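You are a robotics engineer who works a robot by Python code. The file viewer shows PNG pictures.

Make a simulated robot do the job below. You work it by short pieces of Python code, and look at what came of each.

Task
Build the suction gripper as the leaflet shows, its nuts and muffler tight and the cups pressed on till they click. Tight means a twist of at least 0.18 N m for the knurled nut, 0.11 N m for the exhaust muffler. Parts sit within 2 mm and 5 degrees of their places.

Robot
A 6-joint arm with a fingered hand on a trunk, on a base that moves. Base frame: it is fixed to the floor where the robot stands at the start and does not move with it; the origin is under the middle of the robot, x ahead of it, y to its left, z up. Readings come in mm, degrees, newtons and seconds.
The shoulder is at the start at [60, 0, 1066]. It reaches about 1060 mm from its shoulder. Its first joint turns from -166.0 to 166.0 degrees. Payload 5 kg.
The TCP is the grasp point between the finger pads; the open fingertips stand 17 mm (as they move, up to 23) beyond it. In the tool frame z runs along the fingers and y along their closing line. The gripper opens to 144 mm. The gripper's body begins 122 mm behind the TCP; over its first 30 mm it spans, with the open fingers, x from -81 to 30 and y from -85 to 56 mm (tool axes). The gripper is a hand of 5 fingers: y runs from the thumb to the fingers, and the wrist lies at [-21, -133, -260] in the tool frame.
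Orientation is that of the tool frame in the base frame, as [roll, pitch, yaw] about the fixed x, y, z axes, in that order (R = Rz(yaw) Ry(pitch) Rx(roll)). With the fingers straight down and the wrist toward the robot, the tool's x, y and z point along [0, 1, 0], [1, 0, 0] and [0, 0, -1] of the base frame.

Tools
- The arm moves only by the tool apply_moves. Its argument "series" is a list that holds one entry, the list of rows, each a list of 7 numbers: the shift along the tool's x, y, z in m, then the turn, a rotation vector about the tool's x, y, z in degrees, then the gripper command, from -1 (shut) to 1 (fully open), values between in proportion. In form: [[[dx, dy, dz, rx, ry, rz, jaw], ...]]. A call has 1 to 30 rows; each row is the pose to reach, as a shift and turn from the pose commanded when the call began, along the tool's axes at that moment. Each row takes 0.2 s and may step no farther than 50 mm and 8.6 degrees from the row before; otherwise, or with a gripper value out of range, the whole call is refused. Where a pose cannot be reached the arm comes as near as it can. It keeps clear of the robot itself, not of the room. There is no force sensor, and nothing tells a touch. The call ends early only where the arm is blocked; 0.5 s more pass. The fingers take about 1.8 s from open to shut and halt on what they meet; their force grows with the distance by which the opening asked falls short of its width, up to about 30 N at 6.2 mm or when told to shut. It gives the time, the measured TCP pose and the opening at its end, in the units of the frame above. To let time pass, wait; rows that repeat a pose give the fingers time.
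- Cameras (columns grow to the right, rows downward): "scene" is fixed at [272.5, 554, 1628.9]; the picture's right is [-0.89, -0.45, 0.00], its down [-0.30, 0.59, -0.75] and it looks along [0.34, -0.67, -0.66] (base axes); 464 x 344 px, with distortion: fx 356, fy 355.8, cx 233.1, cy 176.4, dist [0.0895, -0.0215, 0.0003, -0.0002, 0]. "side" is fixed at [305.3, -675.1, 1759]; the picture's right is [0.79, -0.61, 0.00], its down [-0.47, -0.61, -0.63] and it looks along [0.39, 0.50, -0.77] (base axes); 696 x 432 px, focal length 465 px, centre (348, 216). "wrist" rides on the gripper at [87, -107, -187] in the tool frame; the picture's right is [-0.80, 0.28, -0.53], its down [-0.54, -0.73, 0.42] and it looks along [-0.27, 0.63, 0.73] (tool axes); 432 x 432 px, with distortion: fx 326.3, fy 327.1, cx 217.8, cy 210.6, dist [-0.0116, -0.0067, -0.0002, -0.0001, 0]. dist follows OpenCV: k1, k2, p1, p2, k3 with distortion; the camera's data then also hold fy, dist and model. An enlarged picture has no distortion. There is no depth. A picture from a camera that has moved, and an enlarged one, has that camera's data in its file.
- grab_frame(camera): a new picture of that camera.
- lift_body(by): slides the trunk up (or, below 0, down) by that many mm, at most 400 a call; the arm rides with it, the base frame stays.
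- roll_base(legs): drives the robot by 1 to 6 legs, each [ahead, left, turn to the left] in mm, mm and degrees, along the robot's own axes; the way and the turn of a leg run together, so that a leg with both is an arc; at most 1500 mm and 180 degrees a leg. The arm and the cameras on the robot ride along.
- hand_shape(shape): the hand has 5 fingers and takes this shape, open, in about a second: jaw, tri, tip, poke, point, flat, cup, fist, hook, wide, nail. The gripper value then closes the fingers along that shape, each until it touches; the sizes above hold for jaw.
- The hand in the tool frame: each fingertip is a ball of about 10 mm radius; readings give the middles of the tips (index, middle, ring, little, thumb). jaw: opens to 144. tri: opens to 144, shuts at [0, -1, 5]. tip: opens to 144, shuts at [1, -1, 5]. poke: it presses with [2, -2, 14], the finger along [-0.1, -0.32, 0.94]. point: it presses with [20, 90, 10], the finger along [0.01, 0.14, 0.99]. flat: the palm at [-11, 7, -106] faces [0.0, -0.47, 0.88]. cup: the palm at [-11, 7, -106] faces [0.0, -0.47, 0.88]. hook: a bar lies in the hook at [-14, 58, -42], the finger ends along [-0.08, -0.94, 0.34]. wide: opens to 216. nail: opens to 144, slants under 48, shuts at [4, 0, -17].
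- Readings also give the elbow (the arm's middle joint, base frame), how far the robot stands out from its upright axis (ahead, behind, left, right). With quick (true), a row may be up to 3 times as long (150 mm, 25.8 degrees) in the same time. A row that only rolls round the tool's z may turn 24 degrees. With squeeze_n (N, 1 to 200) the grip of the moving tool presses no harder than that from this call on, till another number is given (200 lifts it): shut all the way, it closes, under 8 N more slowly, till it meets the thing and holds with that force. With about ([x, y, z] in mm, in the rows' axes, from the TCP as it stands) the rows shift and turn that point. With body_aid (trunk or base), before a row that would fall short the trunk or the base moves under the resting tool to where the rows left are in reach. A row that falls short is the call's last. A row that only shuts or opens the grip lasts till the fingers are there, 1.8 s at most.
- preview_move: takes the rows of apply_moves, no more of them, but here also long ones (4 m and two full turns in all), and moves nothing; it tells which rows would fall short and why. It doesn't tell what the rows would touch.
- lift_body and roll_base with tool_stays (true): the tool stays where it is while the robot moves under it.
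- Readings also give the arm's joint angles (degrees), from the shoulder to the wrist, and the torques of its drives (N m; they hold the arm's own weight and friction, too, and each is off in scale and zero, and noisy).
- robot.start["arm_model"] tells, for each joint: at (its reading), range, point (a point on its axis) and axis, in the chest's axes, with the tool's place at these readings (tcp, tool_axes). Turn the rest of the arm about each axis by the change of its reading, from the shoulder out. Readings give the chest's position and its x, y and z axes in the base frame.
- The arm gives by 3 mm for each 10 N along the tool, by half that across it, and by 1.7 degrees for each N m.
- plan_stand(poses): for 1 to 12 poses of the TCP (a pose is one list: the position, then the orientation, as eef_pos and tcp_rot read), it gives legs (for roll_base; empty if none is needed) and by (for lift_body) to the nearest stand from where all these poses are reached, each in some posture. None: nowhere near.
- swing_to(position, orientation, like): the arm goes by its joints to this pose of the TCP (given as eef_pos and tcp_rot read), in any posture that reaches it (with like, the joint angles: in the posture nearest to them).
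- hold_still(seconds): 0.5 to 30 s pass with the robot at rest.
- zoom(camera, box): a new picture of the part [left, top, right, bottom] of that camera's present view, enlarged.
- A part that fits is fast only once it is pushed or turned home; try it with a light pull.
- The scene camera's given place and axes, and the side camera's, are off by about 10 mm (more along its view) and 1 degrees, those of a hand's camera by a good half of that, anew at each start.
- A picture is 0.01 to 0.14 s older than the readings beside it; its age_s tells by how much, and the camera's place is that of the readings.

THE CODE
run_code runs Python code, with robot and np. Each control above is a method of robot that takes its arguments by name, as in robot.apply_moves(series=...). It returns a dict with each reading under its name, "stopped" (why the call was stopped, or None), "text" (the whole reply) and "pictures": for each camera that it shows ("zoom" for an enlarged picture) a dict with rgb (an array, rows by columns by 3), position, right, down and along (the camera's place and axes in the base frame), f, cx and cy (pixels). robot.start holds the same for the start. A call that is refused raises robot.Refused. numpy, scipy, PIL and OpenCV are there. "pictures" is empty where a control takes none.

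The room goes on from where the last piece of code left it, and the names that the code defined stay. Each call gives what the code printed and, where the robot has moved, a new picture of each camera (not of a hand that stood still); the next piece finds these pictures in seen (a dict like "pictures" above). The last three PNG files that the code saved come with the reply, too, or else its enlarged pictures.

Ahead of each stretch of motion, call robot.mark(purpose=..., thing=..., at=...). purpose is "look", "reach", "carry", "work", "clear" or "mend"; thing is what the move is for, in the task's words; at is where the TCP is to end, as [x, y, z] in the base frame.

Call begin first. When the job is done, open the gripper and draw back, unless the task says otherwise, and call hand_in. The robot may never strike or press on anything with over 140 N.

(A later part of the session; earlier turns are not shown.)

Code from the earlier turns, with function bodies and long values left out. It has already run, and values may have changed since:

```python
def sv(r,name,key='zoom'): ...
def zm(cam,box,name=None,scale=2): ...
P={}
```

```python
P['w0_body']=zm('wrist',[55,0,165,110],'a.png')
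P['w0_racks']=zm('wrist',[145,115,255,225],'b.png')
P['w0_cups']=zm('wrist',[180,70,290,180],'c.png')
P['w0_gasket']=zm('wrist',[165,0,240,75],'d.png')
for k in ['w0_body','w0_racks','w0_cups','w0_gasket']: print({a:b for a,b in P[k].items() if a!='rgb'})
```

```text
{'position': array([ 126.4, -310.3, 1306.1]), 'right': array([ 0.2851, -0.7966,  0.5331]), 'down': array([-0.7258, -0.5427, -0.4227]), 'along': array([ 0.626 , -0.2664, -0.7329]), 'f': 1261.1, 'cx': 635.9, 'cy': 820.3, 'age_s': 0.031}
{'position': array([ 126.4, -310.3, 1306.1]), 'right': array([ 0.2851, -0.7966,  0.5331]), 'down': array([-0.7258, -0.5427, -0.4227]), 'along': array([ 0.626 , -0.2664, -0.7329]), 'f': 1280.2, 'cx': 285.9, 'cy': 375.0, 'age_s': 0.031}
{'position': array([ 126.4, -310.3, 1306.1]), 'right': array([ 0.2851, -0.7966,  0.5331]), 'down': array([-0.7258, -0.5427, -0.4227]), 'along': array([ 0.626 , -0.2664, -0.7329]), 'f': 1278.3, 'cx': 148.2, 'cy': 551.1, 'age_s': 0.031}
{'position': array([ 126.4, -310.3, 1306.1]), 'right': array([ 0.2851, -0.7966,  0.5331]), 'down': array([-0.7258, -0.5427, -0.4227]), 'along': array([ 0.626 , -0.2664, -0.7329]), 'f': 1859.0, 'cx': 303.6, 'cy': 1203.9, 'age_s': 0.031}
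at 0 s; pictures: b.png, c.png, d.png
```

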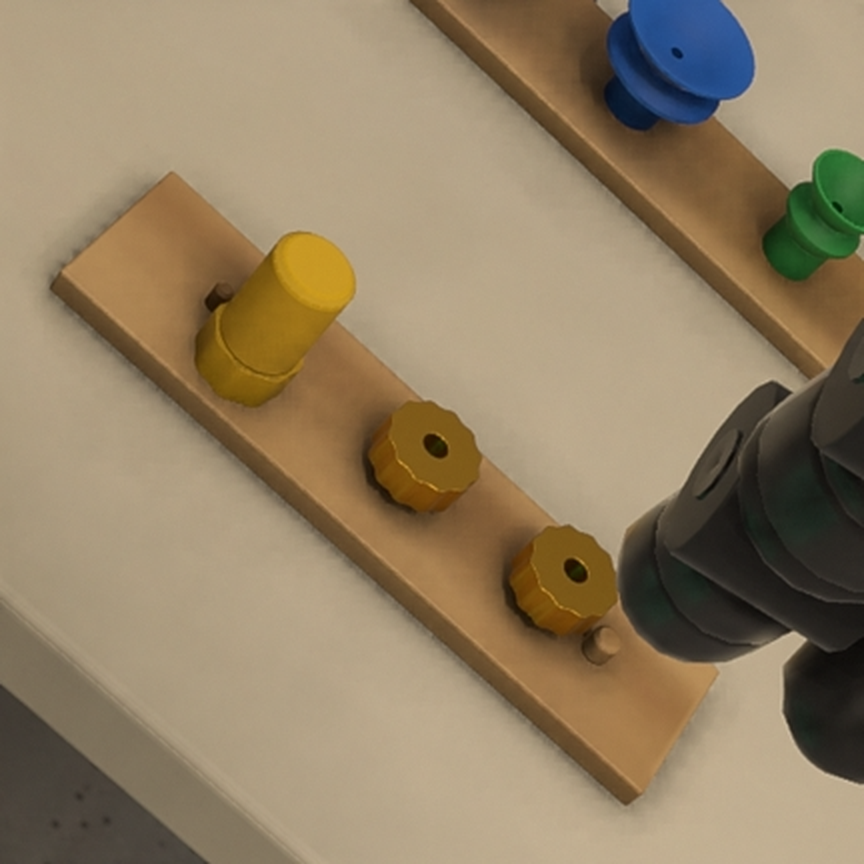

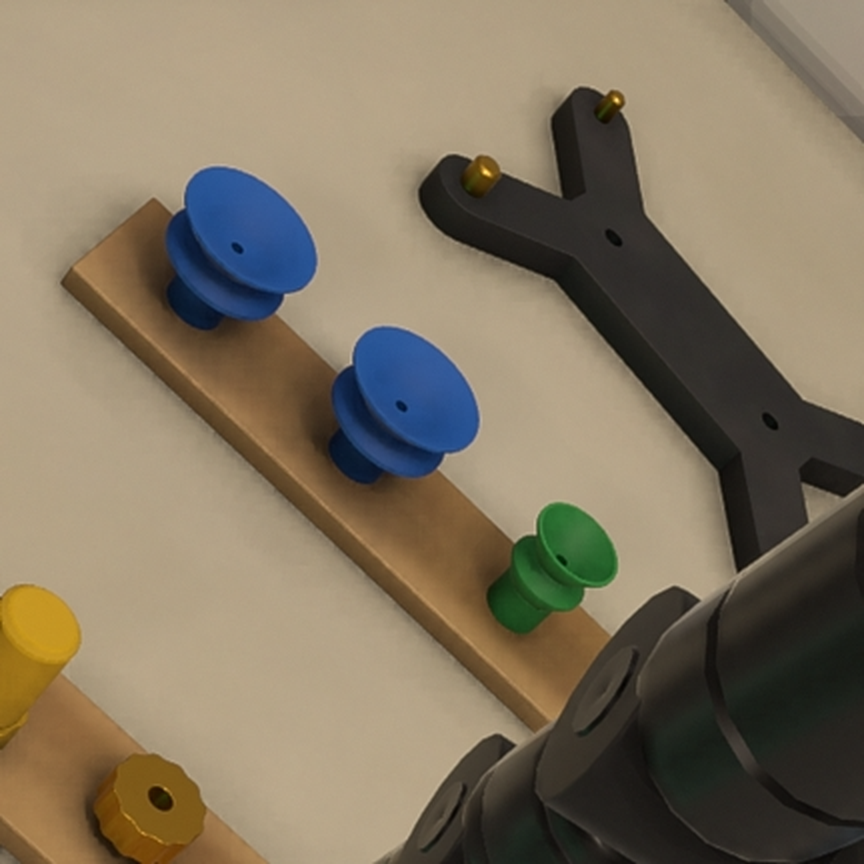

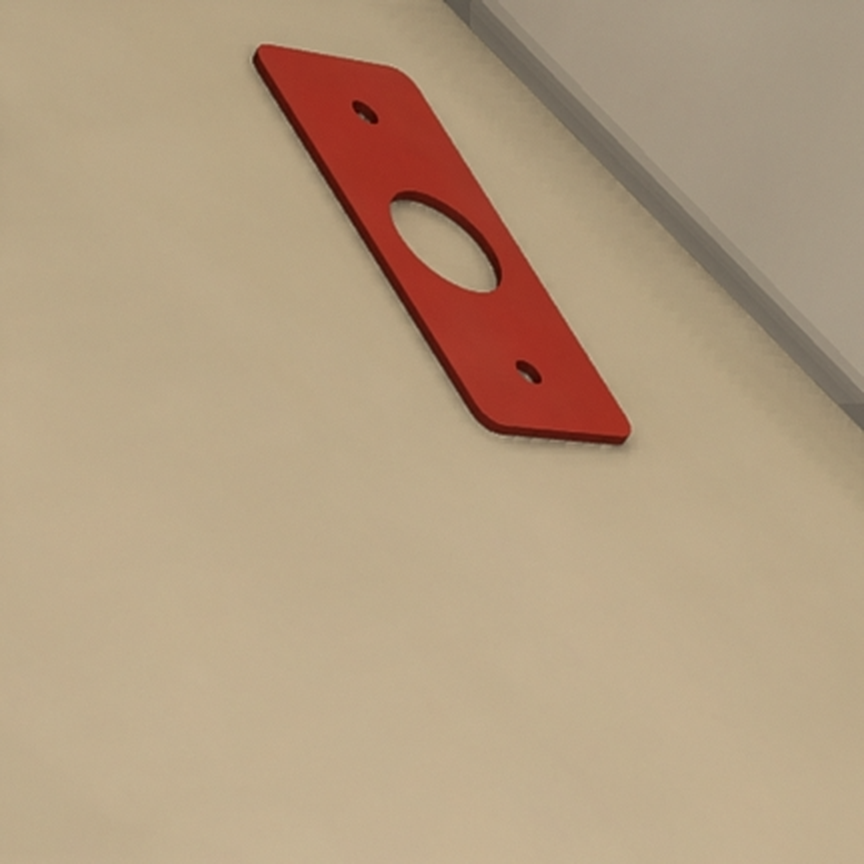

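View /workdir/runs/start0/a.png

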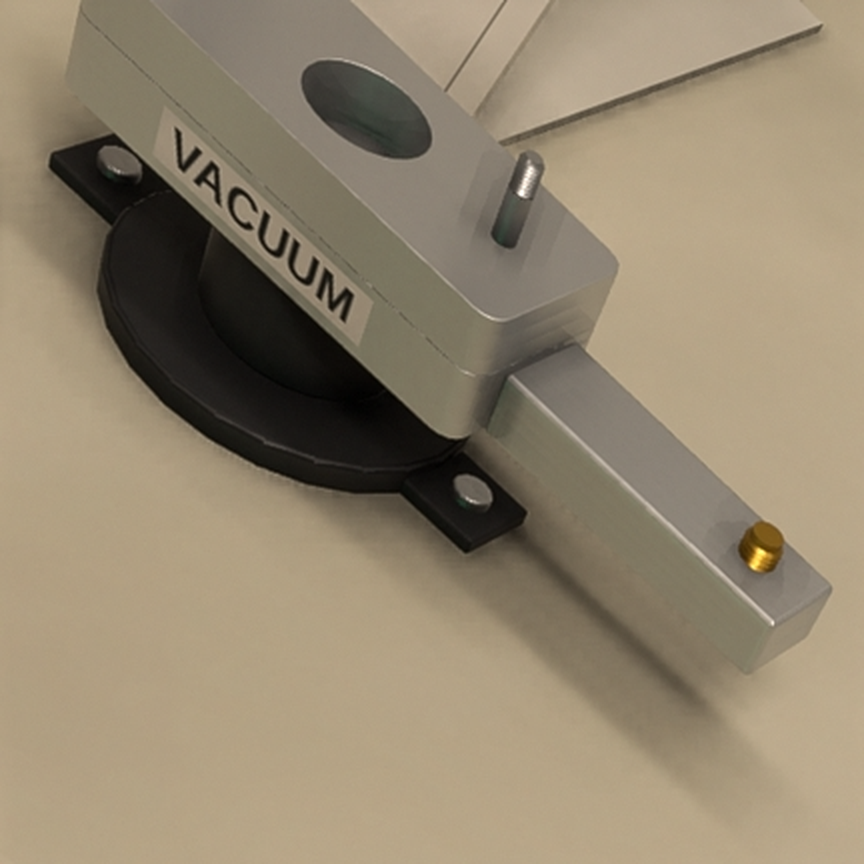

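```python
from scipy.spatial.transform import Rotation as Rot
from scipy.optimize import least_squares
np.set_printoptions(precision=2,suppress=True,linewidth=150)
OBS={ # 2x pixel coordinates
'side_body':dict(studA=(505,91),studB=(649,318),studAb=(510,149),studBb=(652,375),bore=(579.5,259),port=(816,660),exL=(794,750),exR=(895,707)),
'scene_body':dict(studA=(264,317),studB=(478,147),studAb=(268,385),studBb=(479,214),bore=(376.5,296.5),port=(683,75),exL=(756,91),exR=(678,52)),
'w0_body':dict(studB=(531,158),studBb=(505,240),bore=(366.5,108.5),port=(766,534),exL=(773,624),exR=(832,588)),
'side_racks':dict(muf=(512,227),nut1=(632.5,410),nut2=(722,566.5),r1a=(389,184),r1b=(552,106),r1c=(900,718),r1d=(722,818)),
'scene_racks':dict(muf=(410,323),nut1=(458,301),nut2=(534.5,228),r1a=(358,537),r1b=(210,468),r1c=(541,168),r1d=(682,229)),
'w0_racks':dict(muf=(315,271),nut1=(435.5,445),nut2=(576,570),r1a=(61,271),r1b=(172,172),r1c=(718,673),r1d=(640,793)),
'side_cups':dict(b1=(513.5,116),b2=(624,275),g1=(743,447),g2=(871,632),b1h=(510.5,128),b2h=(620.5,287),g1h=(738.5,458),g2h=(866.5,642.5),r2a=(388,128),r2c=(983,729),r2d=(839,810)),
'scene_cups':dict(b1=(302,417),b2=(426.5,322.5),g1=(543.5,234),g2=(655,150),b1h=(301,437),b2h=(425.5,343),g1h=(542.5,254),g2h=(653,170),r2a=(306,582),r2b=(175,517),r2d=(760,223)),
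'w0_cups':dict(b1=(251,230),b2=(416,389),g1=(577,545),b1h=(237,248),b2h=(401.5,406),g1h=(561,560),r2a=(72,268),r2b=(155,198),fhA=(613.5,237.5),fhB=(770,421),fbA=(486,166),fgA=(617,97)),
'side_frame':dict(fhA=(611,280.5),fhB=(777.5,552),fbA=(386.5,187),fgA=(700,95),fbB=(1041,614),fgB=(702,730)),
'scene_frame':dict(fhA=(364.5,351.5),fhB=(545,265.5),fbA=(366,429),fgA=(184.5,312),fbB=(537,150),fgB=(720,256)),
'side_gasket':dict(ghA=(667.5,311),ghB=(747.5,585.5),gc=(707,446)),
'w0_gasket':dict(ghA=(365,112),ghB=(529,372),gc=(446,241)),
'side_filter':dict(filt=(662,207),s1a=(488,569),s1b=(772,472),s2a=(569,725),s2b=(860,623)),
'scene_filter':dict(filt=(414,350)),
'scene_sticks':dict(s1a=(459,535),s1b=(221,347),s2a=(662,341),s2b=(426,165)),
}
def ray(p,uv):
    d=p['along']+p['right']*(uv[0]-p['cx'])/p['f']+p['down']*(uv[1]-p['cy'])/p['f']
    return p['position'],d/np.linalg.norm(d)
def tri(rays):
    A=np.zeros((3,3));b=np.zeros(3)
    for o,d in rays:
        M=np.eye(3)-np.outer(d,d);A+=M;b+=M@o
    x=np.linalg.solve(A,b)
    return x,[np.linalg.norm(np.cross(x-o,d)) for o,d in rays]
names=sorted({n for o in OBS.values() for n in o})
X0={}
for n in names:
    rs=[ray(P[k],np.array(o[n])/2) for k,o in OBS.items() if n in o]
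    if len(rs)>1:
        x,e=tri(rs);X0[n]=x;print(n,x,np.array(e))
```

```text
b1 [ 727.14 -357.17  888.97] [3.35 1.49 2.83]
b1h [ 727.25 -357.09  881.57] [3.49 1.59 2.81]
b2 [ 715.71 -417.57  889.4 ] [2.84 1.46 3.01]
b2h [ 715.8  -417.64  881.85] [2.94 1.57 3.11]
bore [ 682.55 -109.15  918.31] [5.19 3.08 2.5 ]
exL [ 644.07 -243.86  901.13] [3.89 1.97 3.1 ]
exR [ 669.59 -248.75  901.29] [4.13 2.17 2.87]
fbA [ 858.77 -413.42  872.4 ] [1.94 3.31 1.58]
fbB [ 892.13 -590.9   872.24] [0.67 0.67]
fgA [ 944.16 -444.01  873.38] [1.88 3.68 2.24]
fgB [ 806.72 -560.81  869.76] [0.59 0.59]
fhA [ 889.02 -464.56  863.56] [2.19 3.29 1.24]
fhB [ 862.17 -539.31  863.59] [2.6  2.73 0.64]
filt [725.41 308.58 859.92] [8.88 8.88]
g1 [ 704.44 -478.1   889.41] [2.44 1.81 3.24]
g1h [ 704.43 -478.04  882.05] [2.5  1.86 3.32]
g2 [ 692.83 -539.37  886.41] [0.07 0.07]
g2h [ 693.09 -539.49  878.69] [0.1 0.1]
gc [1037.91 -238.56  855.88] [3.15 3.15]
ghA [1060.04 -206.1   855.97] [3.15 3.15]
ghB [1015.48 -271.11  856.17] [2.93 2.93]
muf [ 546.19 -358.49  895.6 ] [2.85 2.46 4.06]
nut1 [ 547.43 -406.35  870.4 ] [2.75 2.95 4.59]
nut2 [ 540.   -450.43  870.44] [2.43 3.48 4.94]
port [ 659.65 -231.43  909.37] [4.14 1.97 2.81]
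r1a [ 540.   -313.25  853.72] [3.73 2.31 4.35]
r1b [ 588.   -321.87  854.03] [3.6  2.25 4.15]
r1c [ 554.37 -501.05  854.92] [1.9  3.65 4.78]
r1d [ 506.33 -492.42  853.95] [2.49 4.09 5.59]
r2a [ 708.65 -324.09  856.48] [4.01 1.86 2.87]
r2b [ 758.74 -332.19  858.17] [0.79 0.79]
r2d [ 663.71 -563.97  852.57] [0.22 0.22]
s1a [631.26 228.05 855.12] [7.32 7.32]
s1b [699.28 215.52 856.27] [7.67 7.67]
s2a [620.61 172.91 855.39] [6.59 6.59]
s2b [688.79 160.15 856.62] [6.91 6.91]
studA [689.69 -70.54 938.  ] [4.46 4.46]
studAb [690.09 -70.36 915.56] [4.46 4.46]
studB [ 674.84 -148.32  940.43] [4.75 2.72 2.44]
studBb [ 675.39 -148.56  918.17] [4.86 2.7  2.7 ]
at 0 s; pictures: none, as the robot has not moved
```

```python
def camkey(k): return 'side' if k.startswith('side') else 'scene' if k.startswith('scene') else 'wrist'
CAL={'side':np.zeros(6),'scene':np.zeros(6),'wrist':np.zeros(6)}
def campose(p,ck,cal=None):
    c=(cal or CAL)[ck]
    R=np.array([p['right'],p['down'],p['along']]).T
    U,_,Vt=np.linalg.svd(R);R=U@Vt
    return p['position']+R@c[:3], R@Rot.from_rotvec(np.radians(c[3:])).as_matrix()
def proj(k,X,cal=None):
    p=P[k];o,R=campose(p,camkey(k),cal)
    c=(np.asarray(X,float)-o)@R
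    return np.stack([p['cx']+p['f']*c[...,0]/c[...,2],p['cy']+p['f']*c[...,1]/c[...,2]],-1)
def cray(k,uv2):
    p=P[k];o,R=campose(p,camkey(k))
    d=R@np.array([(uv2[0]/2-p['cx'])/p['f'],(uv2[1]/2-p['cy'])/p['f'],1]);return o,d/np.linalg.norm(d)
def onz(k,uv2,z):
    o,d=cray(k,uv2);return o+d*(z-o[2])/d[2]
LEVEL=[['b1','b2','g1','g2'],['b1h','b2h','g1h','g2h'],['fhA','fhB'],['fbA','fbB'],['fgA','fgB'],['ghA','ghB','gc'],['nut1','nut2'],['r1a','r1b','r1c','r1d'],['r2a','r2b','r2d'],['s1a','s1b','s2a','s2b'],['studA','studB'],['studAb','studBb','bore'],['exL','exR']]
VERT=[('studA','studAb'),('studB','studBb')]
def BA(verbose=True):
    global X
    names=[n for n in sorted({n for o in OBS.values() for n in o}) if sum(n in o for o in OBS.values())>1]
    x0=np.concatenate([CAL['side'],CAL['scene'],CAL['wrist']]+[tri([cray(k,o[n]) for k,o in OBS.items() if n in o])[0] for n in names])
    idx={n:i for i,n in enumerate(names)}
    def res(x):
        cal={'side':x[:6],'scene':x[6:12],'wrist':x[12:18]};Xs=x[18:].reshape(-1,3);r=[]
        for k,o in OBS.items():
            ns=[n for n in o if n in idx]
            if not ns: continue
            r.append(((proj(k,Xs[[idx[n] for n in ns]],cal)-np.array([o[n] for n in ns])/2)/0.6).ravel())
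        for c,s in(('side',1),('scene',1),('wrist',.55)):
            r.append(cal[c]/(s*np.array([6,6,10,.6,.6,.6])))
        for g in LEVEL:
            z=np.array([Xs[idx[n],2] for n in g if n in idx]);r.append((z-z.mean())/0.15)
        for a,b in VERT: r.append((Xs[idx[a],:2]-Xs[idx[b],:2])/0.2)
        return np.concatenate(r)
    s=least_squares(res,x0,loss='soft_l1',f_scale=2)
    CAL['side'],CAL['scene'],CAL['wrist']=s.x[:6],s.x[6:12],s.x[12:18]
    X={n:s.x[18+3*i:21+3*i] for n,i in idx.items()}
    cov=np.linalg.inv(s.jac.T@s.jac);sd=np.sqrt(np.diag(cov))
    if verbose:
        print(CAL, s.cost)
        for n,i in idx.items(): print(n,X[n],sd[18+3*i:21+3*i],[(k[:7],np.round(proj(k,X[n])*2-o[n],1).tolist()) for k,o in OBS.items() if n in o])
BA()
```

```text
{'side': array([ 5.96,  1.27, -4.42,  0.51, -0.3 ,  0.15]), 'scene': array([ 1.53, -3.01,  4.47,  0.02,  0.05, -1.23]), 'wrist': array([-2.71, -0.48, -2.59,  0.03,  0.1 ,  0.2 ])} 21.497544134454575
b1 [ 727.46 -355.11  893.32] [5.52 4.05 5.33] [('side_cu', [-0.4, 0.0]), ('scene_c', [-0.1, -0.7]), ('w0_cups', [0.0, -0.0])]
b1h [ 727.49 -355.03  885.97] [5.53 4.06 5.37] [('side_cu', [0.1, -0.0]), ('scene_c', [0.2, -0.3]), ('w0_cups', [-0.2, -0.2])]
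b2 [ 716.59 -415.62  893.35] [5.51 4.16 5.33] [('side_cu', [-0.3, 0.2]), ('scene_c', [-0.4, 0.1]), ('w0_cups', [0.2, 0.1])]
b2h [ 716.53 -415.66  885.99] [5.51 4.17 5.37] [('side_cu', [0.0, 0.2]), ('scene_c', [-0.1, -0.3]), ('w0_cups', [-0.3, 0.0])]
bore [ 681.22 -107.5   923.84] [5.12 4.   5.11] [('side_bo', [-0.2, 0.1]), ('scene_b', [-0.6, 0.5]), ('w0_body', [0.2, 0.6])]
exL [ 643.46 -242.11  906.68] [4.94 3.76 5.19] [('side_bo', [0.5, 0.9]), ('scene_b', [-0.1, -0.3]), ('w0_body', [-0.8, -0.5])]
exR [ 669.   -246.91  906.64] [5.09 3.82 5.19] [('side_bo', [1.1, 0.3]), ('scene_b', [1.0, -0.1]), ('w0_body', [-0.9, -1.0])]
fbA [ 859.87 -411.18  875.44] [6.45 4.5  5.56] [('w0_cups', [1.6, -0.9]), ('side_fr', [-0.8, 0.4]), ('scene_f', [-0.2, 0.1])]
fbB [ 894.88 -587.49  875.53] [6.91 5.19 5.57] [('side_fr', [-0.0, 0.6]), ('scene_f', [-0.8, 0.6])]
fgA [ 946.08 -441.68  875.17] [7.1  4.81 5.59] [('w0_cups', [-0.2, -0.2]), ('side_fr', [0.4, -0.2]), ('scene_f', [0.5, 0.4])]
fgB [ 808.58 -557.6   875.16] [6.26 4.87 5.58] [('side_fr', [0.0, -0.1]), ('scene_f', [0.1, -0.0])]
fhA [ 890.63 -462.32  865.94] [6.73 4.72 5.63] [('w0_cups', [-0.4, 0.1]), ('side_fr', [0.0, 0.1]), ('scene_f', [-0.1, -0.4])]
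fhB [ 864.2  -537.31  865.94] [6.63 4.92 5.63] [('w0_cups', [-0.3, 0.2]), ('side_fr', [-0.0, 0.0]), ('scene_f', [-0.1, -0.4])]
filt [718.47 308.19 871.76] [5.75 5.94 5.7 ] [('side_fi', [-0.1, 0.1]), ('scene_f', [-0.1, -0.0])]
g1 [ 705.66 -476.26  893.33] [5.51 4.33 5.33] [('side_cu', [-0.1, 0.1]), ('scene_c', [0.1, 0.1]), ('w0_cups', [0.3, -0.4])]
g1h [ 705.58 -476.18  885.99] [5.51 4.33 5.38] [('side_cu', [0.1, 0.2]), ('scene_c', [-0.0, 0.1]), ('w0_cups', [-0.0, -0.1])]
g2 [ 694.68 -536.76  893.37] [5.52 4.54 5.33] [('side_cu', [0.1, 0.3]), ('scene_c', [-0.2, 0.6])]
g2h [ 694.77 -536.8   885.99] [5.52 4.55 5.38] [('side_cu', [-0.0, 0.1]), ('scene_c', [-0.1, 0.1])]
gc [1043.74 -234.84  857.54] [7.68 4.87 5.8 ] [('side_ga', [-0.3, -0.5]), ('w0_gask', [0.4, 0.3])]
ghA [1066.35 -202.09  857.55] [7.84 4.97 5.8 ] [('side_ga', [0.1, -0.1]), ('w0_gask', [-0.1, 0.1])]
ghB [1021.18 -267.55  857.55] [7.52 4.8  5.8 ] [('side_ga', [0.1, 0.2]), ('w0_gask', [-0.2, -0.1])]
muf [ 546.12 -356.84  901.88] [4.51 3.68 5.18] [('side_ra', [0.0, 0.3]), ('scene_r', [0.4, 1.1]), ('w0_rack', [0.7, -0.8])]
nut1 [ 547.4  -404.56  876.96] [4.58 3.81 5.33] [('side_ra', [-0.0, -0.1]), ('scene_r', [-0.1, -0.0]), ('w0_rack', [-0.0, 0.2])]
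nut2 [ 540.24 -448.62  876.95] [4.59 3.93 5.33] [('side_ra', [0.2, 0.1]), ('scene_r', [0.1, -0.5]), ('w0_rack', [-0.5, -0.1])]
port [ 659.1  -229.62  914.7 ] [5.02 3.79 5.15] [('side_bo', [-0.6, -0.5]), ('scene_b', [-0.1, 0.8]), ('w0_body', [1.2, 0.3])]
r1a [ 539.11 -311.62  861.19] [4.48 3.61 5.42] [('side_ra', [0.2, -0.9]), ('scene_r', [-0.3, 0.2]), ('w0_rack', [-0.0, 1.2])]
r1b [ 587.1  -320.12  861.11] [4.73 3.71 5.42] [('side_ra', [-0.2, -0.3]), ('scene_r', [0.0, -1.6]), ('w0_rack', [-0.6, 0.2])]
r1c [ 554.85 -499.1   861.18] [4.74 4.16 5.43] [('side_ra', [-0.2, 1.6]), ('scene_r', [-0.5, 0.0]), ('w0_rack', [-0.3, -1.2])]
r1d [ 506.59 -490.47  861.15] [4.5  4.05 5.42] [('side_ra', [0.0, -1.1]), ('scene_r', [-0.1, -0.4]), ('w0_rack', [0.1, 1.4])]
r2a [ 708.25 -322.01  861.57] [5.41 3.98 5.51] [('side_cu', [0.3, -0.3]), ('scene_c', [0.3, 0.4]), ('w0_cups', [0.1, 0.1])]
r2b [ 756.83 -330.89  861.6 ] [5.74 4.11 5.52] [('scene_c', [-0.4, 0.4]), ('w0_cups', [0.1, 0.6])]
r2d [ 664.99 -561.04  861.52] [5.4  4.62 5.52] [('side_cu', [0.3, -1.1]), ('scene_c', [1.3, -0.4])]
s1a [625.73 227.64 867.79] [5.11 5.31 5.59] [('side_fi', [0.6, 0.1]), ('scene_s', [0.2, 0.5])]
s1b [693.51 215.83 867.74] [5.48 5.36 5.59] [('side_fi', [-0.3, -0.0]), ('scene_s', [-0.1, -0.3])]
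s2a [615.73 172.92 867.76] [4.99 4.99 5.58] [('side_fi', [0.0, 0.1]), ('scene_s', [-0.0, 0.0])]
s2b [683.71 160.83 867.73] [5.37 5.05 5.58] [('side_fi', [-0.6, 0.3]), ('scene_s', [-0.5, -0.6])]
studA [688.21 -68.44 945.61] [5.16 4.11 4.99] [('side_bo', [0.3, -0.5]), ('scene_b', [0.2, 0.4])]
studAb [688.22 -68.41 923.75] [5.16 4.11 5.11] [('side_bo', [-0.2, -0.2]), ('scene_b', [0.3, -0.6])]
studB [ 674.12 -146.66  945.61] [5.07 3.9  4.99] [('side_bo', [0.0, -0.4]), ('scene_b', [0.2, 0.7]), ('w0_body', [1.9, 0.3])]
studBb [ 674.18 -146.79  923.77] [5.07 3.9  5.11] [('side_bo', [0.1, 0.1]), ('scene_b', [0.3, -0.5]), ('w0_body', [-1.6, -0.5])]
at 0 s; pictures: none, as the robot has not moved
```

```python
def dist(k,a,b,z): return np.linalg.norm(onz(k,a,z)-onz(k,b,z))
print('filter d',dist('side_filter',(604,212),(720,203),871.8), dist('scene_filter',(337,372),(491,328),871.8))
print('bore d',dist('side_body',(519,261),(640,257),923.8),dist('scene_body',(317,298),(436,295),923.8))
print('stud d',dist('side_body',(639,370),(664,370),923.8))
print('gasket w',[onz('side_gasket',q,857.5) for q in [(541,275),(637,630),(773,270),(881,625),(560,257),(750,250),(660,654),(865,650)]])
print('gasket hole',dist('side_gasket',(730,585),(765,586),857.5),dist('side_gasket',(635,441),(780,452),857.5))
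print('frame hole',dist('side_frame',(762,550),(793,554),866),dist('scene_frame',(353.5,352),(375.5,351),866))
print('frame',[onz('side_frame',q,866) for q in [(518,304),(686,587),(697,249),(873,527)]])
print('barbs',dist('side_frame',(366,190),(406,190),874),dist('side_frame',(685,97),(714,97),874))
print('nut',dist('side_racks',(582,410),(684,410),877),dist('side_racks',(618,410),(647,410),877))
print('muf',dist('side_racks',(471,229),(553,229),901),dist('side_racks',(468,290),(559,290),872))
print('blue',dist('side_cups',(447,116),(581,116),893.3),'green',dist('side_cups',(694,447),(792,447),893.3))
print('port',dist('side_body',(794,675),(838,675),909))
P['side_full']=robot.start['pictures']['side'];P['scene_full']=robot.start['pictures']['scene']
P['side_leaf']=zm('side',[280,20,440,230],'a.png')
P['scene_leaf']=zm('scene',[0,90,200,290],'b.png')
print('table',[onz('side_full',np.array(q)*2,854.5) for q in [(197,133),(330,432),(665,358),(400,80)]])
```

```text
filter d 27.832427730998504 27.746444773038704
bore d 29.302425776203087 29.18657291417171
stud d 5.933458880748305
gasket w [array([1052.22, -177.35,  857.5 ]), array([ 993.75, -261.74,  857.5 ]), array([1094.06, -207.73,  857.5 ]), array([1035.34, -292.08,  857.5 ]), array([1059.56, -176.06,  857.5 ]), array([1094.59, -200.4 ,  857.5 ]), array([ 992.76, -269.24,  857.5 ]), array([1027.53, -294.67,  857.5 ])]
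gasket hole 7.352914415995087 30.93160267962998
frame hole 7.341428658519957 7.195513030128558
frame [array([ 866.63, -452.52,  866.  ]), array([ 839.36, -529.91,  866.  ]), array([ 915.2 , -469.56,  866.  ]), array([ 887.88, -547.15,  866.  ])]
barbs 10.263407482903368 7.563628666446559
nut 25.495248091648904 7.248660591353768
muf 20.62502082000799 23.39229183908293
blue 41.46367493500943 green 28.166031572161366
port 10.064023001055086
table [array([602.63, 459.09, 854.5 ]), array([ 424.99, -465.31,  854.5 ]), array([1044.05, -762.91,  854.5 ]), array([1264.81,  291.93,  854.5 ])]
at 0 s; pictures: a.png, b.png
```

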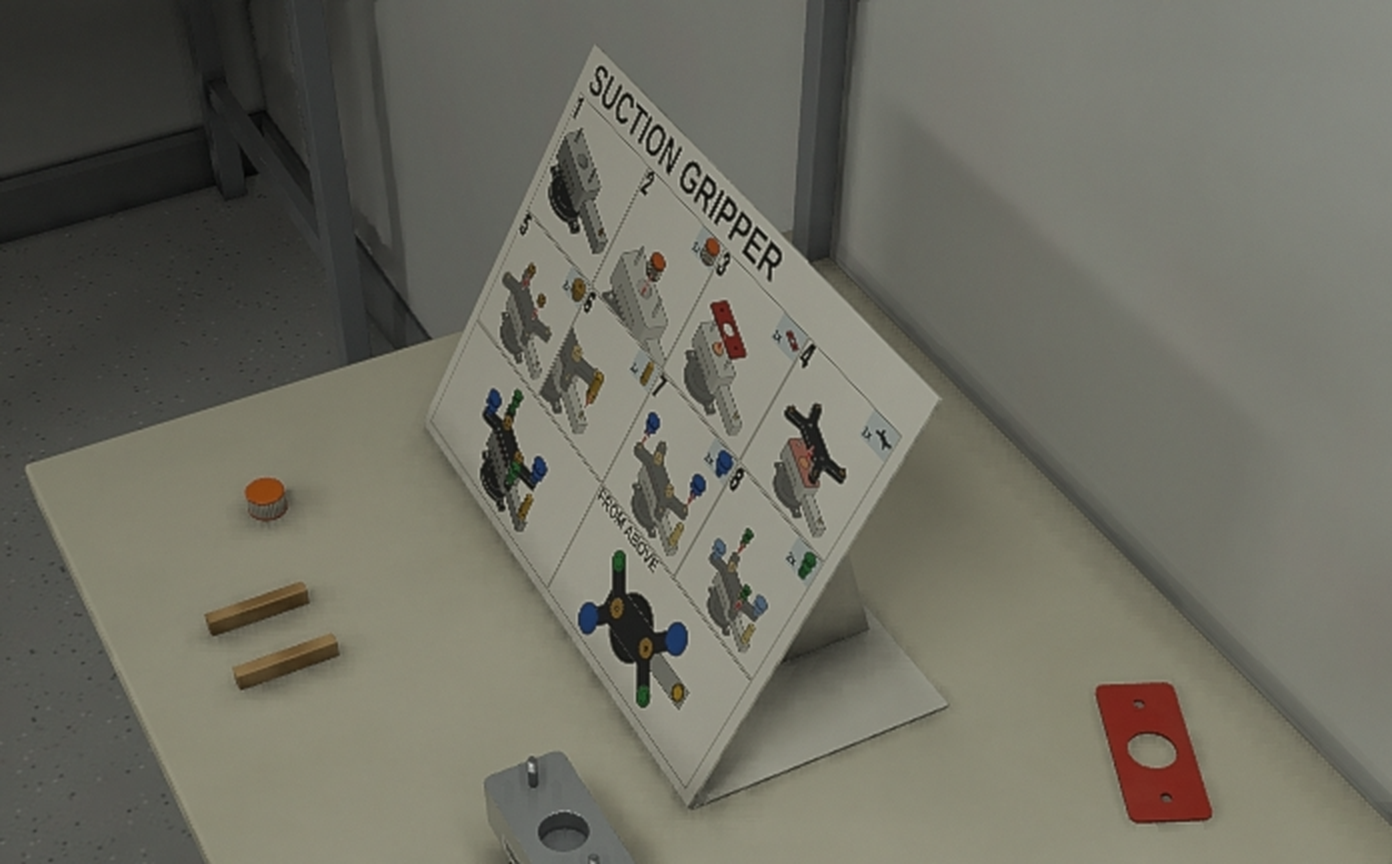

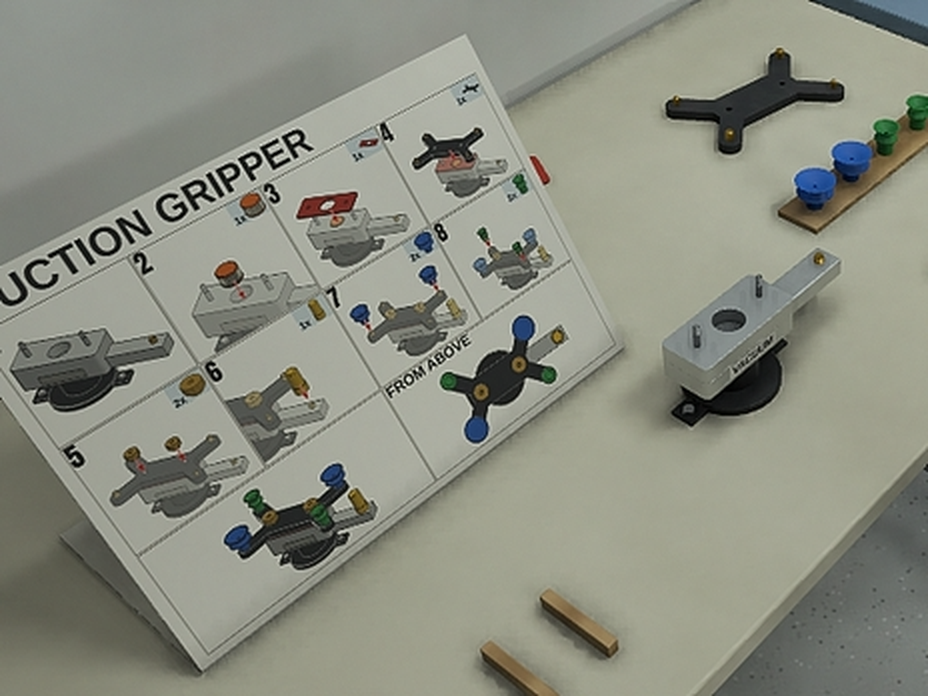

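```python
LF={}
for n,a,b in [('TR',(940,399),(465,35)),('BR',(689,806),(625,348)),('BL',(426,426),(202,670))]:
    LF[n],e=tri([cray('side_leaf',a),cray('scene_leaf',b)]);print(n,LF[n],e)
LF['TL']=LF['TR']+LF['BL']-LF['BR'];print(LF['TL'],proj('side_leaf',LF['TL'])*2)
AM=robot.start['arm_model']
def Rdown(yaw): return Rot.from_euler('xyz',[180,0,yaw],degrees=True).as_matrix()
def FK(q,chest=np.eye(3),cpos=np.zeros(3),links=False):
    R=np.eye(3);t=np.zeros(3);pts=[]
    for i in range(7):
        ax=np.array(AM['axis'][i]);pt=np.array(AM['point'][i])
        pts.append(chest@(R@pt+t)+cpos)
        if np.linalg.norm(ax)<.5: continue
        Ri=Rot.from_rotvec(ax/np.linalg.norm(ax)*np.radians(q[i]-AM['at'][i])).as_matrix()
        t=R@(pt-Ri@pt)+t;R=R@Ri
    p=chest@(R@np.array(AM['tcp'])+t)+cpos;Rt=chest@R@np.array(AM['tool_axes']).T
    return (p,Rt,pts) if links else (p,Rt)
print(FK(AM['at'],cpos=np.array([-2,-1.4,1065.5]),links=True))
for nm,pos in [('filt',[718,308,868]),('body',[681,-107,940]),('gask',[1044,-235,870]),('frame',[877,-500,870]),('nut',[540,-448,875]),('g2',[694,-537,880])]:
    print(nm,robot.plan_stand(poses=[pos+[180,0,80]])['text'])
```

```text
TR [ 928.65 -120.74 1116.53] [np.float64(0.07828899579828438), np.float64(0.07828899579822397)]
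BR [782.73 -93.39 857.52] [np.float64(0.7887105365615903), np.float64(0.7887105365617056)]
BL [856.94 314.42 857.59] [np.float64(0.6703940777494591), np.float64(0.6703940777495917)]
[1002.86  287.08 1116.61] [598.29  46.97]
(array([ 232.7, -396. , 1119.8]), array([[ 0.,  1., -0.],
       [ 1., -0., -0.],
       [-0., -0., -1.]]), [array([ 58.1,  -0.9, 894.1]), array([  58.2,   -0.8, 1065.7]), array([  57.3,    8.3, 1171.5]), array([  59.1,   -9.1, 1421.5]), array([  72.5, -144.9, 1434.4]), array([  99.4, -417.2, 1380.1]), array([ 141.5, -417.2, 1324.2])])
filt legs: []
by: 0.0
body legs: []
by: 0.0
gask legs: [[300.0, 0.0, 0.0]]
by: 100.0
frame legs: [[225.0, -150.0, 0.0]]
by: 0.0
nut legs: []
by: 0.0
g2 legs: [[150.0, -75.0, 0.0]]
by: 0.0
at 0 s; pictures: scene, wrist, side
```

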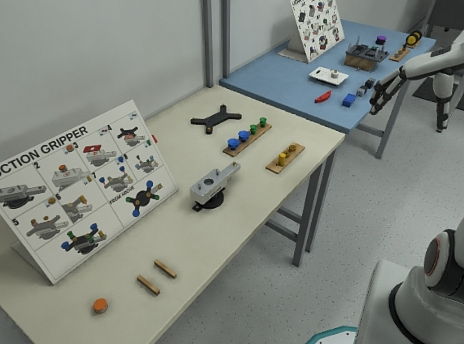

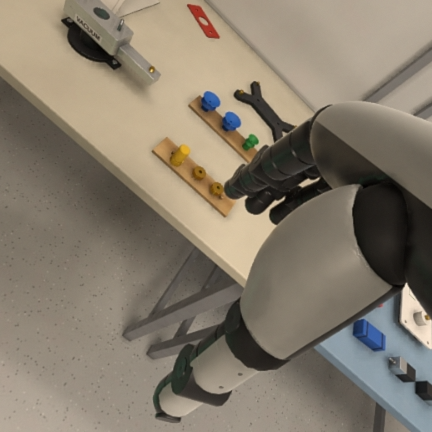

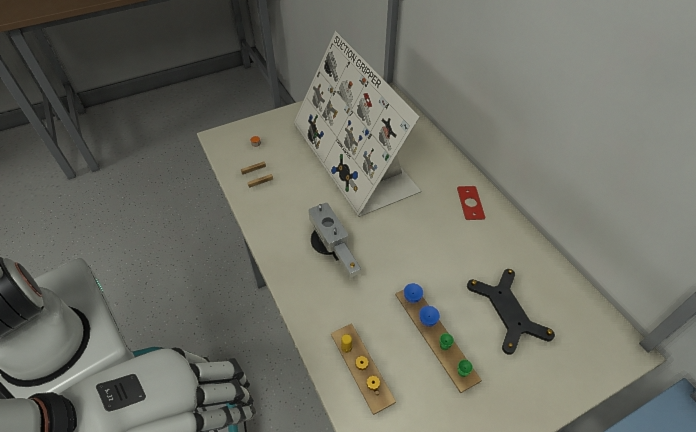

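```python
JI=[0,1,3,4,5,6]
LO=np.array([AM['range'][i][0] for i in JI]);HI=np.array([AM['range'][i][1] for i in JI])
def q7(q): 
    a=np.zeros(7);a[JI]=q;return a
def Rz(a): return Rot.from_euler('z',a,degrees=True).as_matrix()
def IK(p,R,q0,base):
    ch=Rz(base[2]);cp=np.array([base[0]-2,base[1]-1.4,base[3]])
    q=np.array(q0,float)
    def err(q):
        pp,RR=FK(q7(q),ch,cp);return np.r_[p-pp,Rot.from_matrix(R@RR.T).as_rotvec()*300]
    for it in range(25):
        e=err(q)
        J=np.array([(e-err(q+np.eye(6)[i]*.01))/.01 for i in range(6)]).T
        if np.linalg.norm(e)<.05:break
        dq=np.linalg.solve(J.T@J+.01*np.eye(6),J.T@e);dq*=min(1,15/np.abs(dq).max())
        q=np.clip(q+dq,LO,HI)
    return q,np.linalg.norm(err(q)),np.linalg.svd(J)[1][-1]
Q0=np.array(AM['at'])[JI]
def follow(q,a,b,base,n=8):
    for t in np.linspace(0,1,n+1)[1:]:
        v=np.array(a)*(1-t)+np.array(b)*t
        q,e,s=IK(v[:3],Rdown(v[3]),q,base)
    return q,e,s
def yawrange(q,p,base,y0=80):
    out=[]
    for sg in(1,-1):
        qq=q.copy();y=y0
        while abs(y-y0)<360:
            q2,e,s=IK(np.array(p),Rdown(y+sg*10),qq,base)
            if e>.5 or np.abs(q2-qq).max()>35: break
            qq=q2;y+=sg*10
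        out.append((y,qq.round(0)))
    return out
import time;t0=time.time()
for base in [(0,0,0,1065),(150,-120,0,1065),(200,-200,-10,1065),(150,-120,0,1165),(150,-120,0,965)]:
    st=np.r_[Rz(base[2])@np.array([234,-395.5,0])+[base[0],base[1],base[3]+54],90+base[2]]
    q,e,s=follow(Q0,st,[681,-107,950,80],base)
    print(base,q,e,s)
    print('   ',yawrange(q,[681,-107,950],base))
    for nm,v in [('filt',[718,308,868,90]),('gask',[1044,-235,868,55]),('frame',[877,-500,870,70]),('nut',[540,-448,875,80]),('g2',[694,-537,880,80])]:
        q2,e,s=follow(q,[681,-107,950,80],v,base,5);print('     ',nm,q2.round(0),round(e,1),round(s,2))
print(time.time()-t0)
```

```text
(0, 0, 0, 1065) [ 12.04  15.27 106.98  -2.57  24.05 -10.98] 0.0011302709976186316 0.8938062228897559
    [(190, array([  19.,   50.,   52.,   -9.,  119., -161.])), (-60, array([  2.,  56.,  42., -82., 150.,  84.]))]
      filt [-29.  36.  89. -47.  32.  51.] 0.0 1.08
      gask [ 11.  77.  17. -29.  59.  12.] 110.1 0.33
      frame [ 34.  81.   8.  -7.  62. -33.] 62.3 0.38
      nut [ 52.  30.  97.  38.  39. -88.] 0.0 1.29
      g2 [ 47.  60.  45.  14.  56. -66.] 0.0 0.96
(150, -120, 0, 1065) [ -2.7   -8.93 135.08 -29.43  22.02  27.37] 0.007877223296600655 0.7155376428110675
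    [(80, array([ -3.,  -9., 135., -29.,  22.,  27.])), (-130, array([  5.,  29.,  87., -19., 117., 171.]))]
      filt [-47.  30.  99. -61.  41.  75.] 0.0 1.33
      gask [  4.  56.  53. -40.  48.  34.] 0.0 1.1
      frame [ 33.  42.  78.  12.  29. -36.] 0.0 1.1
      nut [  59.    6.  132.   53.   36. -110.] 0.0 1.2
      g2 [ 50.  27. 101.  39.  36. -87.] 0.0 1.22
(200, -200, -10, 1065) [-30.24 -14.16 139.83 -49.33  31.67  54.82] 0.04656419626140953 1.0078814520448685
    [(100, array([-21., -15., 141.,  -8.,  20.,  -1.])), (-110, array([-18.,  24.,  94., -23., 117., 165.]))]
      filt [-67.  35.  89. -60.  50.  75.] 0.0 1.52
      gask [-13.  46.  71. -48.  44.  51.] 0.0 1.3
      frame [ 18.  29.  99.  14.  18. -30.] 0.0 0.69
      nut [  48.  -10.  147.   55.   34. -111.] 23.4 1.1
      g2 [ 37.  14. 121.  50.  30. -93.] 0.0 1.0
(150, -120, 0, 1165) [ -2.71   3.63 139.66 -89.44   8.77  95.25] 0.0474479312505252 0.2724380785901573
    [(300, array([ -10.,   36.,   92., -158., -106.,   18.])), (-120, array([  3.,  37.,  89., -18., 106., 168.]))]
      filt [-47.  40.  99. -73.  34.  93.] 0.0 1.07
      gask [  4.  64.  54. -43.  39.  44.] 0.0 1.04
      frame [  33.   51.   78. -146.  -19.  146.] 0.0 0.71
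      nut [  57.   15.  141. -164.    9.  172.] 318.4 0.33
      g2 [  50.   37.  102. -107.  -29.   90.] 0.0 0.93
(150, -120, 0, 965) [ -2.7  -16.05 126.36 -23.82  39.6   11.34] 0.002726942649331763 1.1772138477489744
    [(200, array([  11.,   18.,   89.,   -7.,  115., -163.])), (-130, array([  5.,  25.,  79., -30., 136., 164.]))]
      filt [-47.  22.  94. -53.  51.  59.] 0.0 1.61
      gask [  4.  53.  46. -39.  60.  24.] 0.0 0.96
      frame [ 33.  36.  73.   3.  41. -33.] 0.0 1.47
      nut [ 59.  -4. 127.  32.  47. -91.] 0.0 1.56
      g2 [ 50.  20.  96.  25.  47. -75.] 0.0 1.57
6.546495199203491
at 0 s; pictures: none, as the robot has not moved
```

```python
for base in [(160,-150,0,955)]:
    st=np.r_[Rz(base[2])@np.array([234,-395.5,0])+[base[0],base[1],base[3]+54],90+base[2]]
    q,e,s=follow(Q0,st,[681,-107,950,80],base)
    for nm,v in [('A',[688,-68,950,80]),('B',[674,-147,950,80]),('port',[659,-230,935,80]),('filt',[718,308,868,90]),('gask',[1044,-235,868,55]),('gask2',[1044,-235,868,145]),('frame',[877,-500,870,70]),('nut',[540,-448,875,80]),('muf',[546,-357,885,80]),('g2',[694,-537,880,80])]:
        q2,e,s=follow(q,[681,-107,950,80],v,base,5);print('     ',nm,q2.round(0),round(e,1),round(s,2))
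        if nm in('A','B','port'): print(yawrange(q2,v[:3],base))
P['t1']=zm('scene',[364,25,464,125],'a.png')
P['t2']=zm('side',[0,250,280,432],'b.png')
```

```text
      A [-14. -15. 124. -35.  45.  26.] 0.0 1.35
[(210, array([   2.,   18.,   87.,   -9.,  118., -165.])), (-120, array([ -3.,  25.,  77., -34., 140., 161.]))]
      B [ -1. -19. 128. -22.  42.   7.] 0.0 1.19
[(200, array([  12.,   15.,   91.,   -8.,  117., -165.])), (-130, array([  7.,  22.,  82., -31., 137., 162.]))]
      port [ 14. -20. 130.  -5.  38. -17.] 0.0 1.08
[(190, array([  23.,   14.,   94.,   -7.,  114., -165.])), (-140, array([ 17.,  21.,  85., -29., 133., 163.]))]
      filt [-50.  24.  90. -54.  55.  58.] 0.0 1.65
      gask [  2.  49.  50. -41.  60.  28.] 0.0 1.06
      gask2 [ 15.  72.  10.   4.  99. -99.] 37.8 0.42
      frame [ 32.  32.  79.   2.  39. -30.] 0.0 1.46
      nut [ 58. -10. 131.  30.  48. -89.] 0.0 1.53
      muf [ 47. -23. 140.  25.  44. -72.] 0.0 1.24
      g2 [ 48.  15. 101.  25.  45. -74.] 0.0 1.55
at 0 s; pictures: a.png, b.png
```

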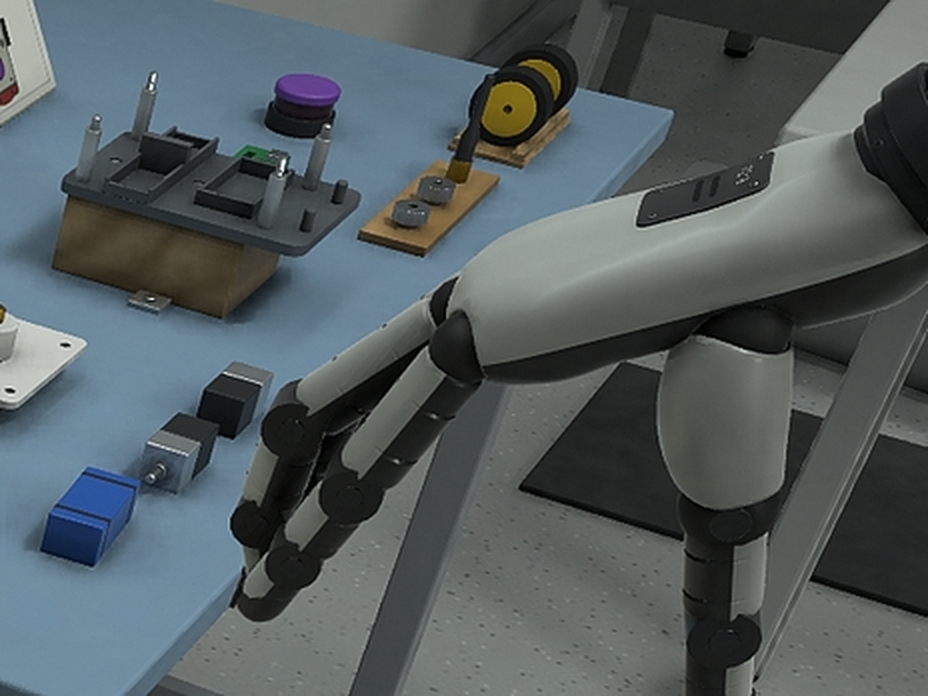

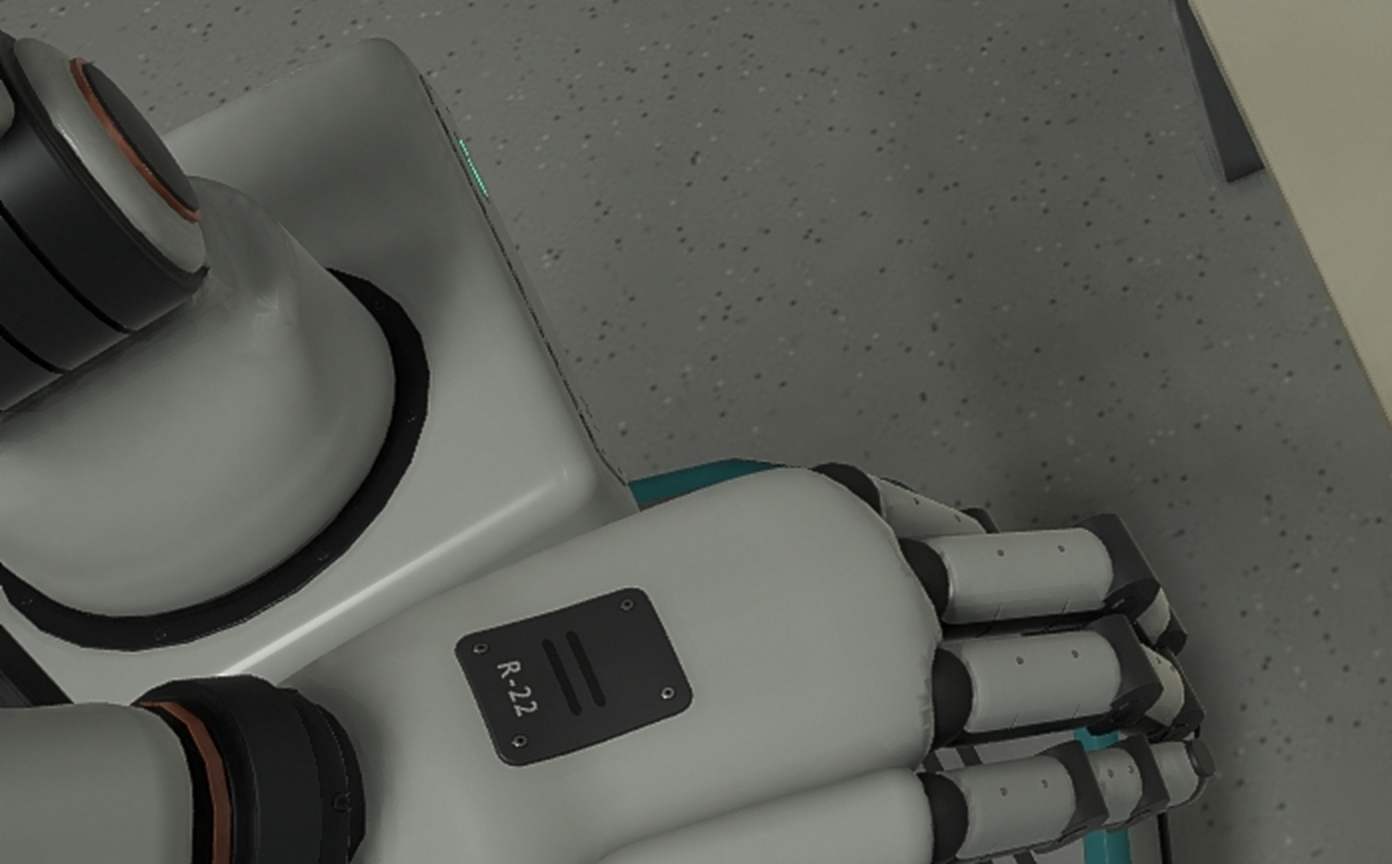

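```python
def show(r):
    print('t',r['time'],'pos',r['eef_pos'],'rot',r['tcp_rot'],'gap',r['finger_gap'],'stop',r['stopped'])
    print('   tips',r['fingertips']);print('   q',r['joint angles'],'tau',r['joint torques'],'chest',r['chest position'])
robot.mark(purpose='reach',thing='filter',at=[718,308,872])
r=robot.roll_base(legs=[[160,-150,0]]);print(r['text'])
r=robot.lift_body(by=-110);show(r)
r=robot.hand_shape(shape='nail');print(r['text'])
LAST=r
```

```text
time: 1.9
eef_pos: [395.3, -549.5, 1119.8]
tcp_rot: [-180.0, -0.2, 89.6]
finger_gap: 143.7
shape: jaw
fingertips: [[9.2, 80.6, 4.5], [-16.3, 81.8, 5.6], [-38.9, 83.4, -0.3], [-60.5, 79.8, -26.4], [0.0, -83.2, 2.9]]
joint angles: [84.3, -4.9, 0.0, 106.1, 10.1, 92.8, -120.0]
joint torques: [0.13, -17.3, 0.29, -16.68, 2.68, 1.13, -0.03]
elbow: [224.4, -159.2, 1419.6]
trunk travel left (down, up): [-475.0, 115.0]
robot x, y, heading: [165.7, -153.2, -0.8]
stands out: [342.0, 319.0, 319.0, 485.0]
chest position: [163.2, -152.9, 1065.8]
chest axes: [[1.0, -0.0071, 0.0001], [0.0071, 1.0, 0.0006], [-0.0001, -0.0006, 1.0]]
t 3.9 pos [395.7, -550.5, 1010.2] rot [-180.0, -0.1, 89.6] gap 143.7 stop None
   tips [[9.2, 80.6, 4.5], [-16.3, 81.8, 5.6], [-38.9, 83.4, -0.3], [-60.5, 79.8, -26.4], [0.0, -83.2, 2.9]]
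   q [84.4, -4.9, 0.0, 106.0, 10.1, 92.8, -120.0] tau [-0.71, -17.41, 0.45, -16.73, 2.74, 1.07, -0.07] chest [162.7, -153.2, 955.9]
time: 4.8
eef_pos: [395.5, -550.5, 1010.0]
tcp_rot: [-180.0, -0.1, 89.5]
finger_gap: 140.0
shape: nail
fingertips: [[0.8, 76.0, 6.2], [-13.0, -4.1, -62.5], [-36.6, -10.4, -72.2], [-51.2, -12.5, -80.7], [0.0, -83.2, 2.9]]
joint angles: [84.4, -4.9, 0.0, 106.1, 10.1, 92.7, -120.0]
joint torques: [-0.08, -17.32, 0.36, -16.4, 2.54, 0.98, -0.11]
elbow: [222.3, -161.6, 1311.3]
trunk travel left (down, up): [-365.0, 225.0]
robot x, y, heading: [165.7, -153.2, -0.8]
stands out: [323.0, 319.0, 319.0, 485.0]
chest position: [162.7, -153.2, 955.8]
chest axes: [[1.0, -0.0071, 0.0002], [0.0071, 1.0, 0.0005], [-0.0002, -0.0005, 1.0]]
at 5 s; pictures: scene, wrist, side
```

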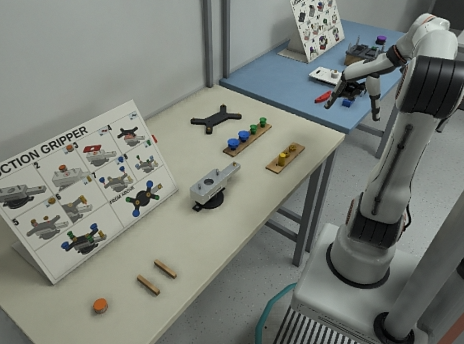

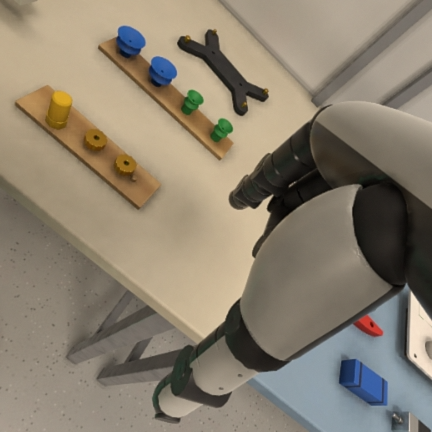

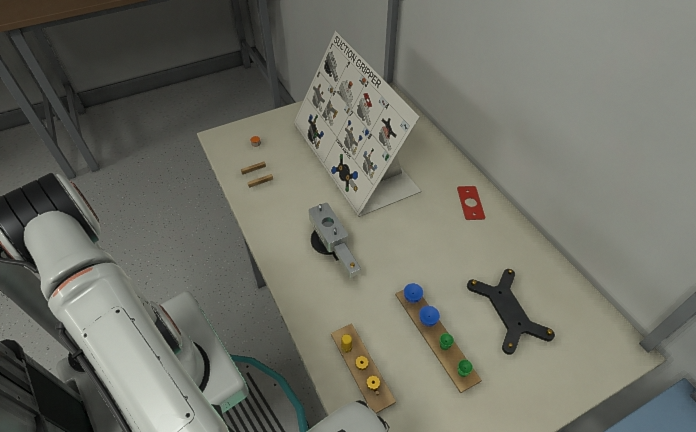

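```python
POSE={}
def Rof(r): return Rot.from_euler('xyz',r['tcp_rot'],degrees=True).as_matrix()
def wz(key,box,name=None,cam='wrist'):
    P[key]=zm(cam,box,name);POSE[key]=(np.array(LAST['eef_pos']),Rof(LAST));return P[key]
wz('w1_racks',[10,70,165,225],'a.png')
wz('w1_cups',[95,15,245,165],'b.png')
wz('w1_frame',[170,15,280,125],'c.png')
for k,ns in [('w1_racks',['muf','nut1','nut2','r1a','r1b','r1c','r1d']),('w1_cups',['b1','b1h','b2','b2h','g1','g1h','g2','g2h','r2a','r2b','r2d']),('w1_frame',['fhA','fhB','fbA','fbB','fgA','fgB'])]:
    print(k,{n:(proj(k,X[n])*2).round(0).tolist() for n in ns})
print({a:b for a,b in P['w1_racks'].items() if a!='rgb'})
p,R=POSE['w1_racks'];print(R.T@(P['w1_racks']['position']-p),R.T@P['w1_racks']['along'])
```

```text
w1_racks {'muf': [285.0, 169.0], 'nut1': [477.0, 385.0], 'nut2': [644.0, 526.0], 'r1a': [20.0, 182.0], 'r1b': [203.0, 92.0], 'r1c': [838.0, 644.0], 'r1d': [719.0, 774.0]}
w1_cups {'b1': [208.0, 132.0], 'b1h': [198.0, 155.0], 'b2': [395.0, 309.0], 'b2h': [383.0, 331.0], 'g1': [575.0, 480.0], 'g1h': [561.0, 499.0], 'g2': [748.0, 644.0], 'g2h': [733.0, 660.0], 'r2a': [17.0, 176.0], 'r2b': [137.0, 123.0], 'r2d': [726.0, 831.0]}
w1_frame {'fhA': [335.0, 300.0], 'fhB': [551.0, 550.0], 'fbA': [138.0, 176.0], 'fbB': [754.0, 591.0], 'fgA': [351.0, 123.0], 'fgB': [587.0, 697.0]}
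{'position': array([ 288.7, -463. , 1196.6]), 'right': array([ 0.28, -0.8 ,  0.53]), 'down': array([-0.73, -0.54, -0.42]), 'along': array([ 0.62, -0.27, -0.73]), 'f': 898.8, 'cx': 577.5, 'cy': 390.9, 'age_s': 0.02}
[  86.89 -107.56 -186.45] [-0.27  0.63  0.73]
at 5 s; pictures: a.png, b.png, c.png
```

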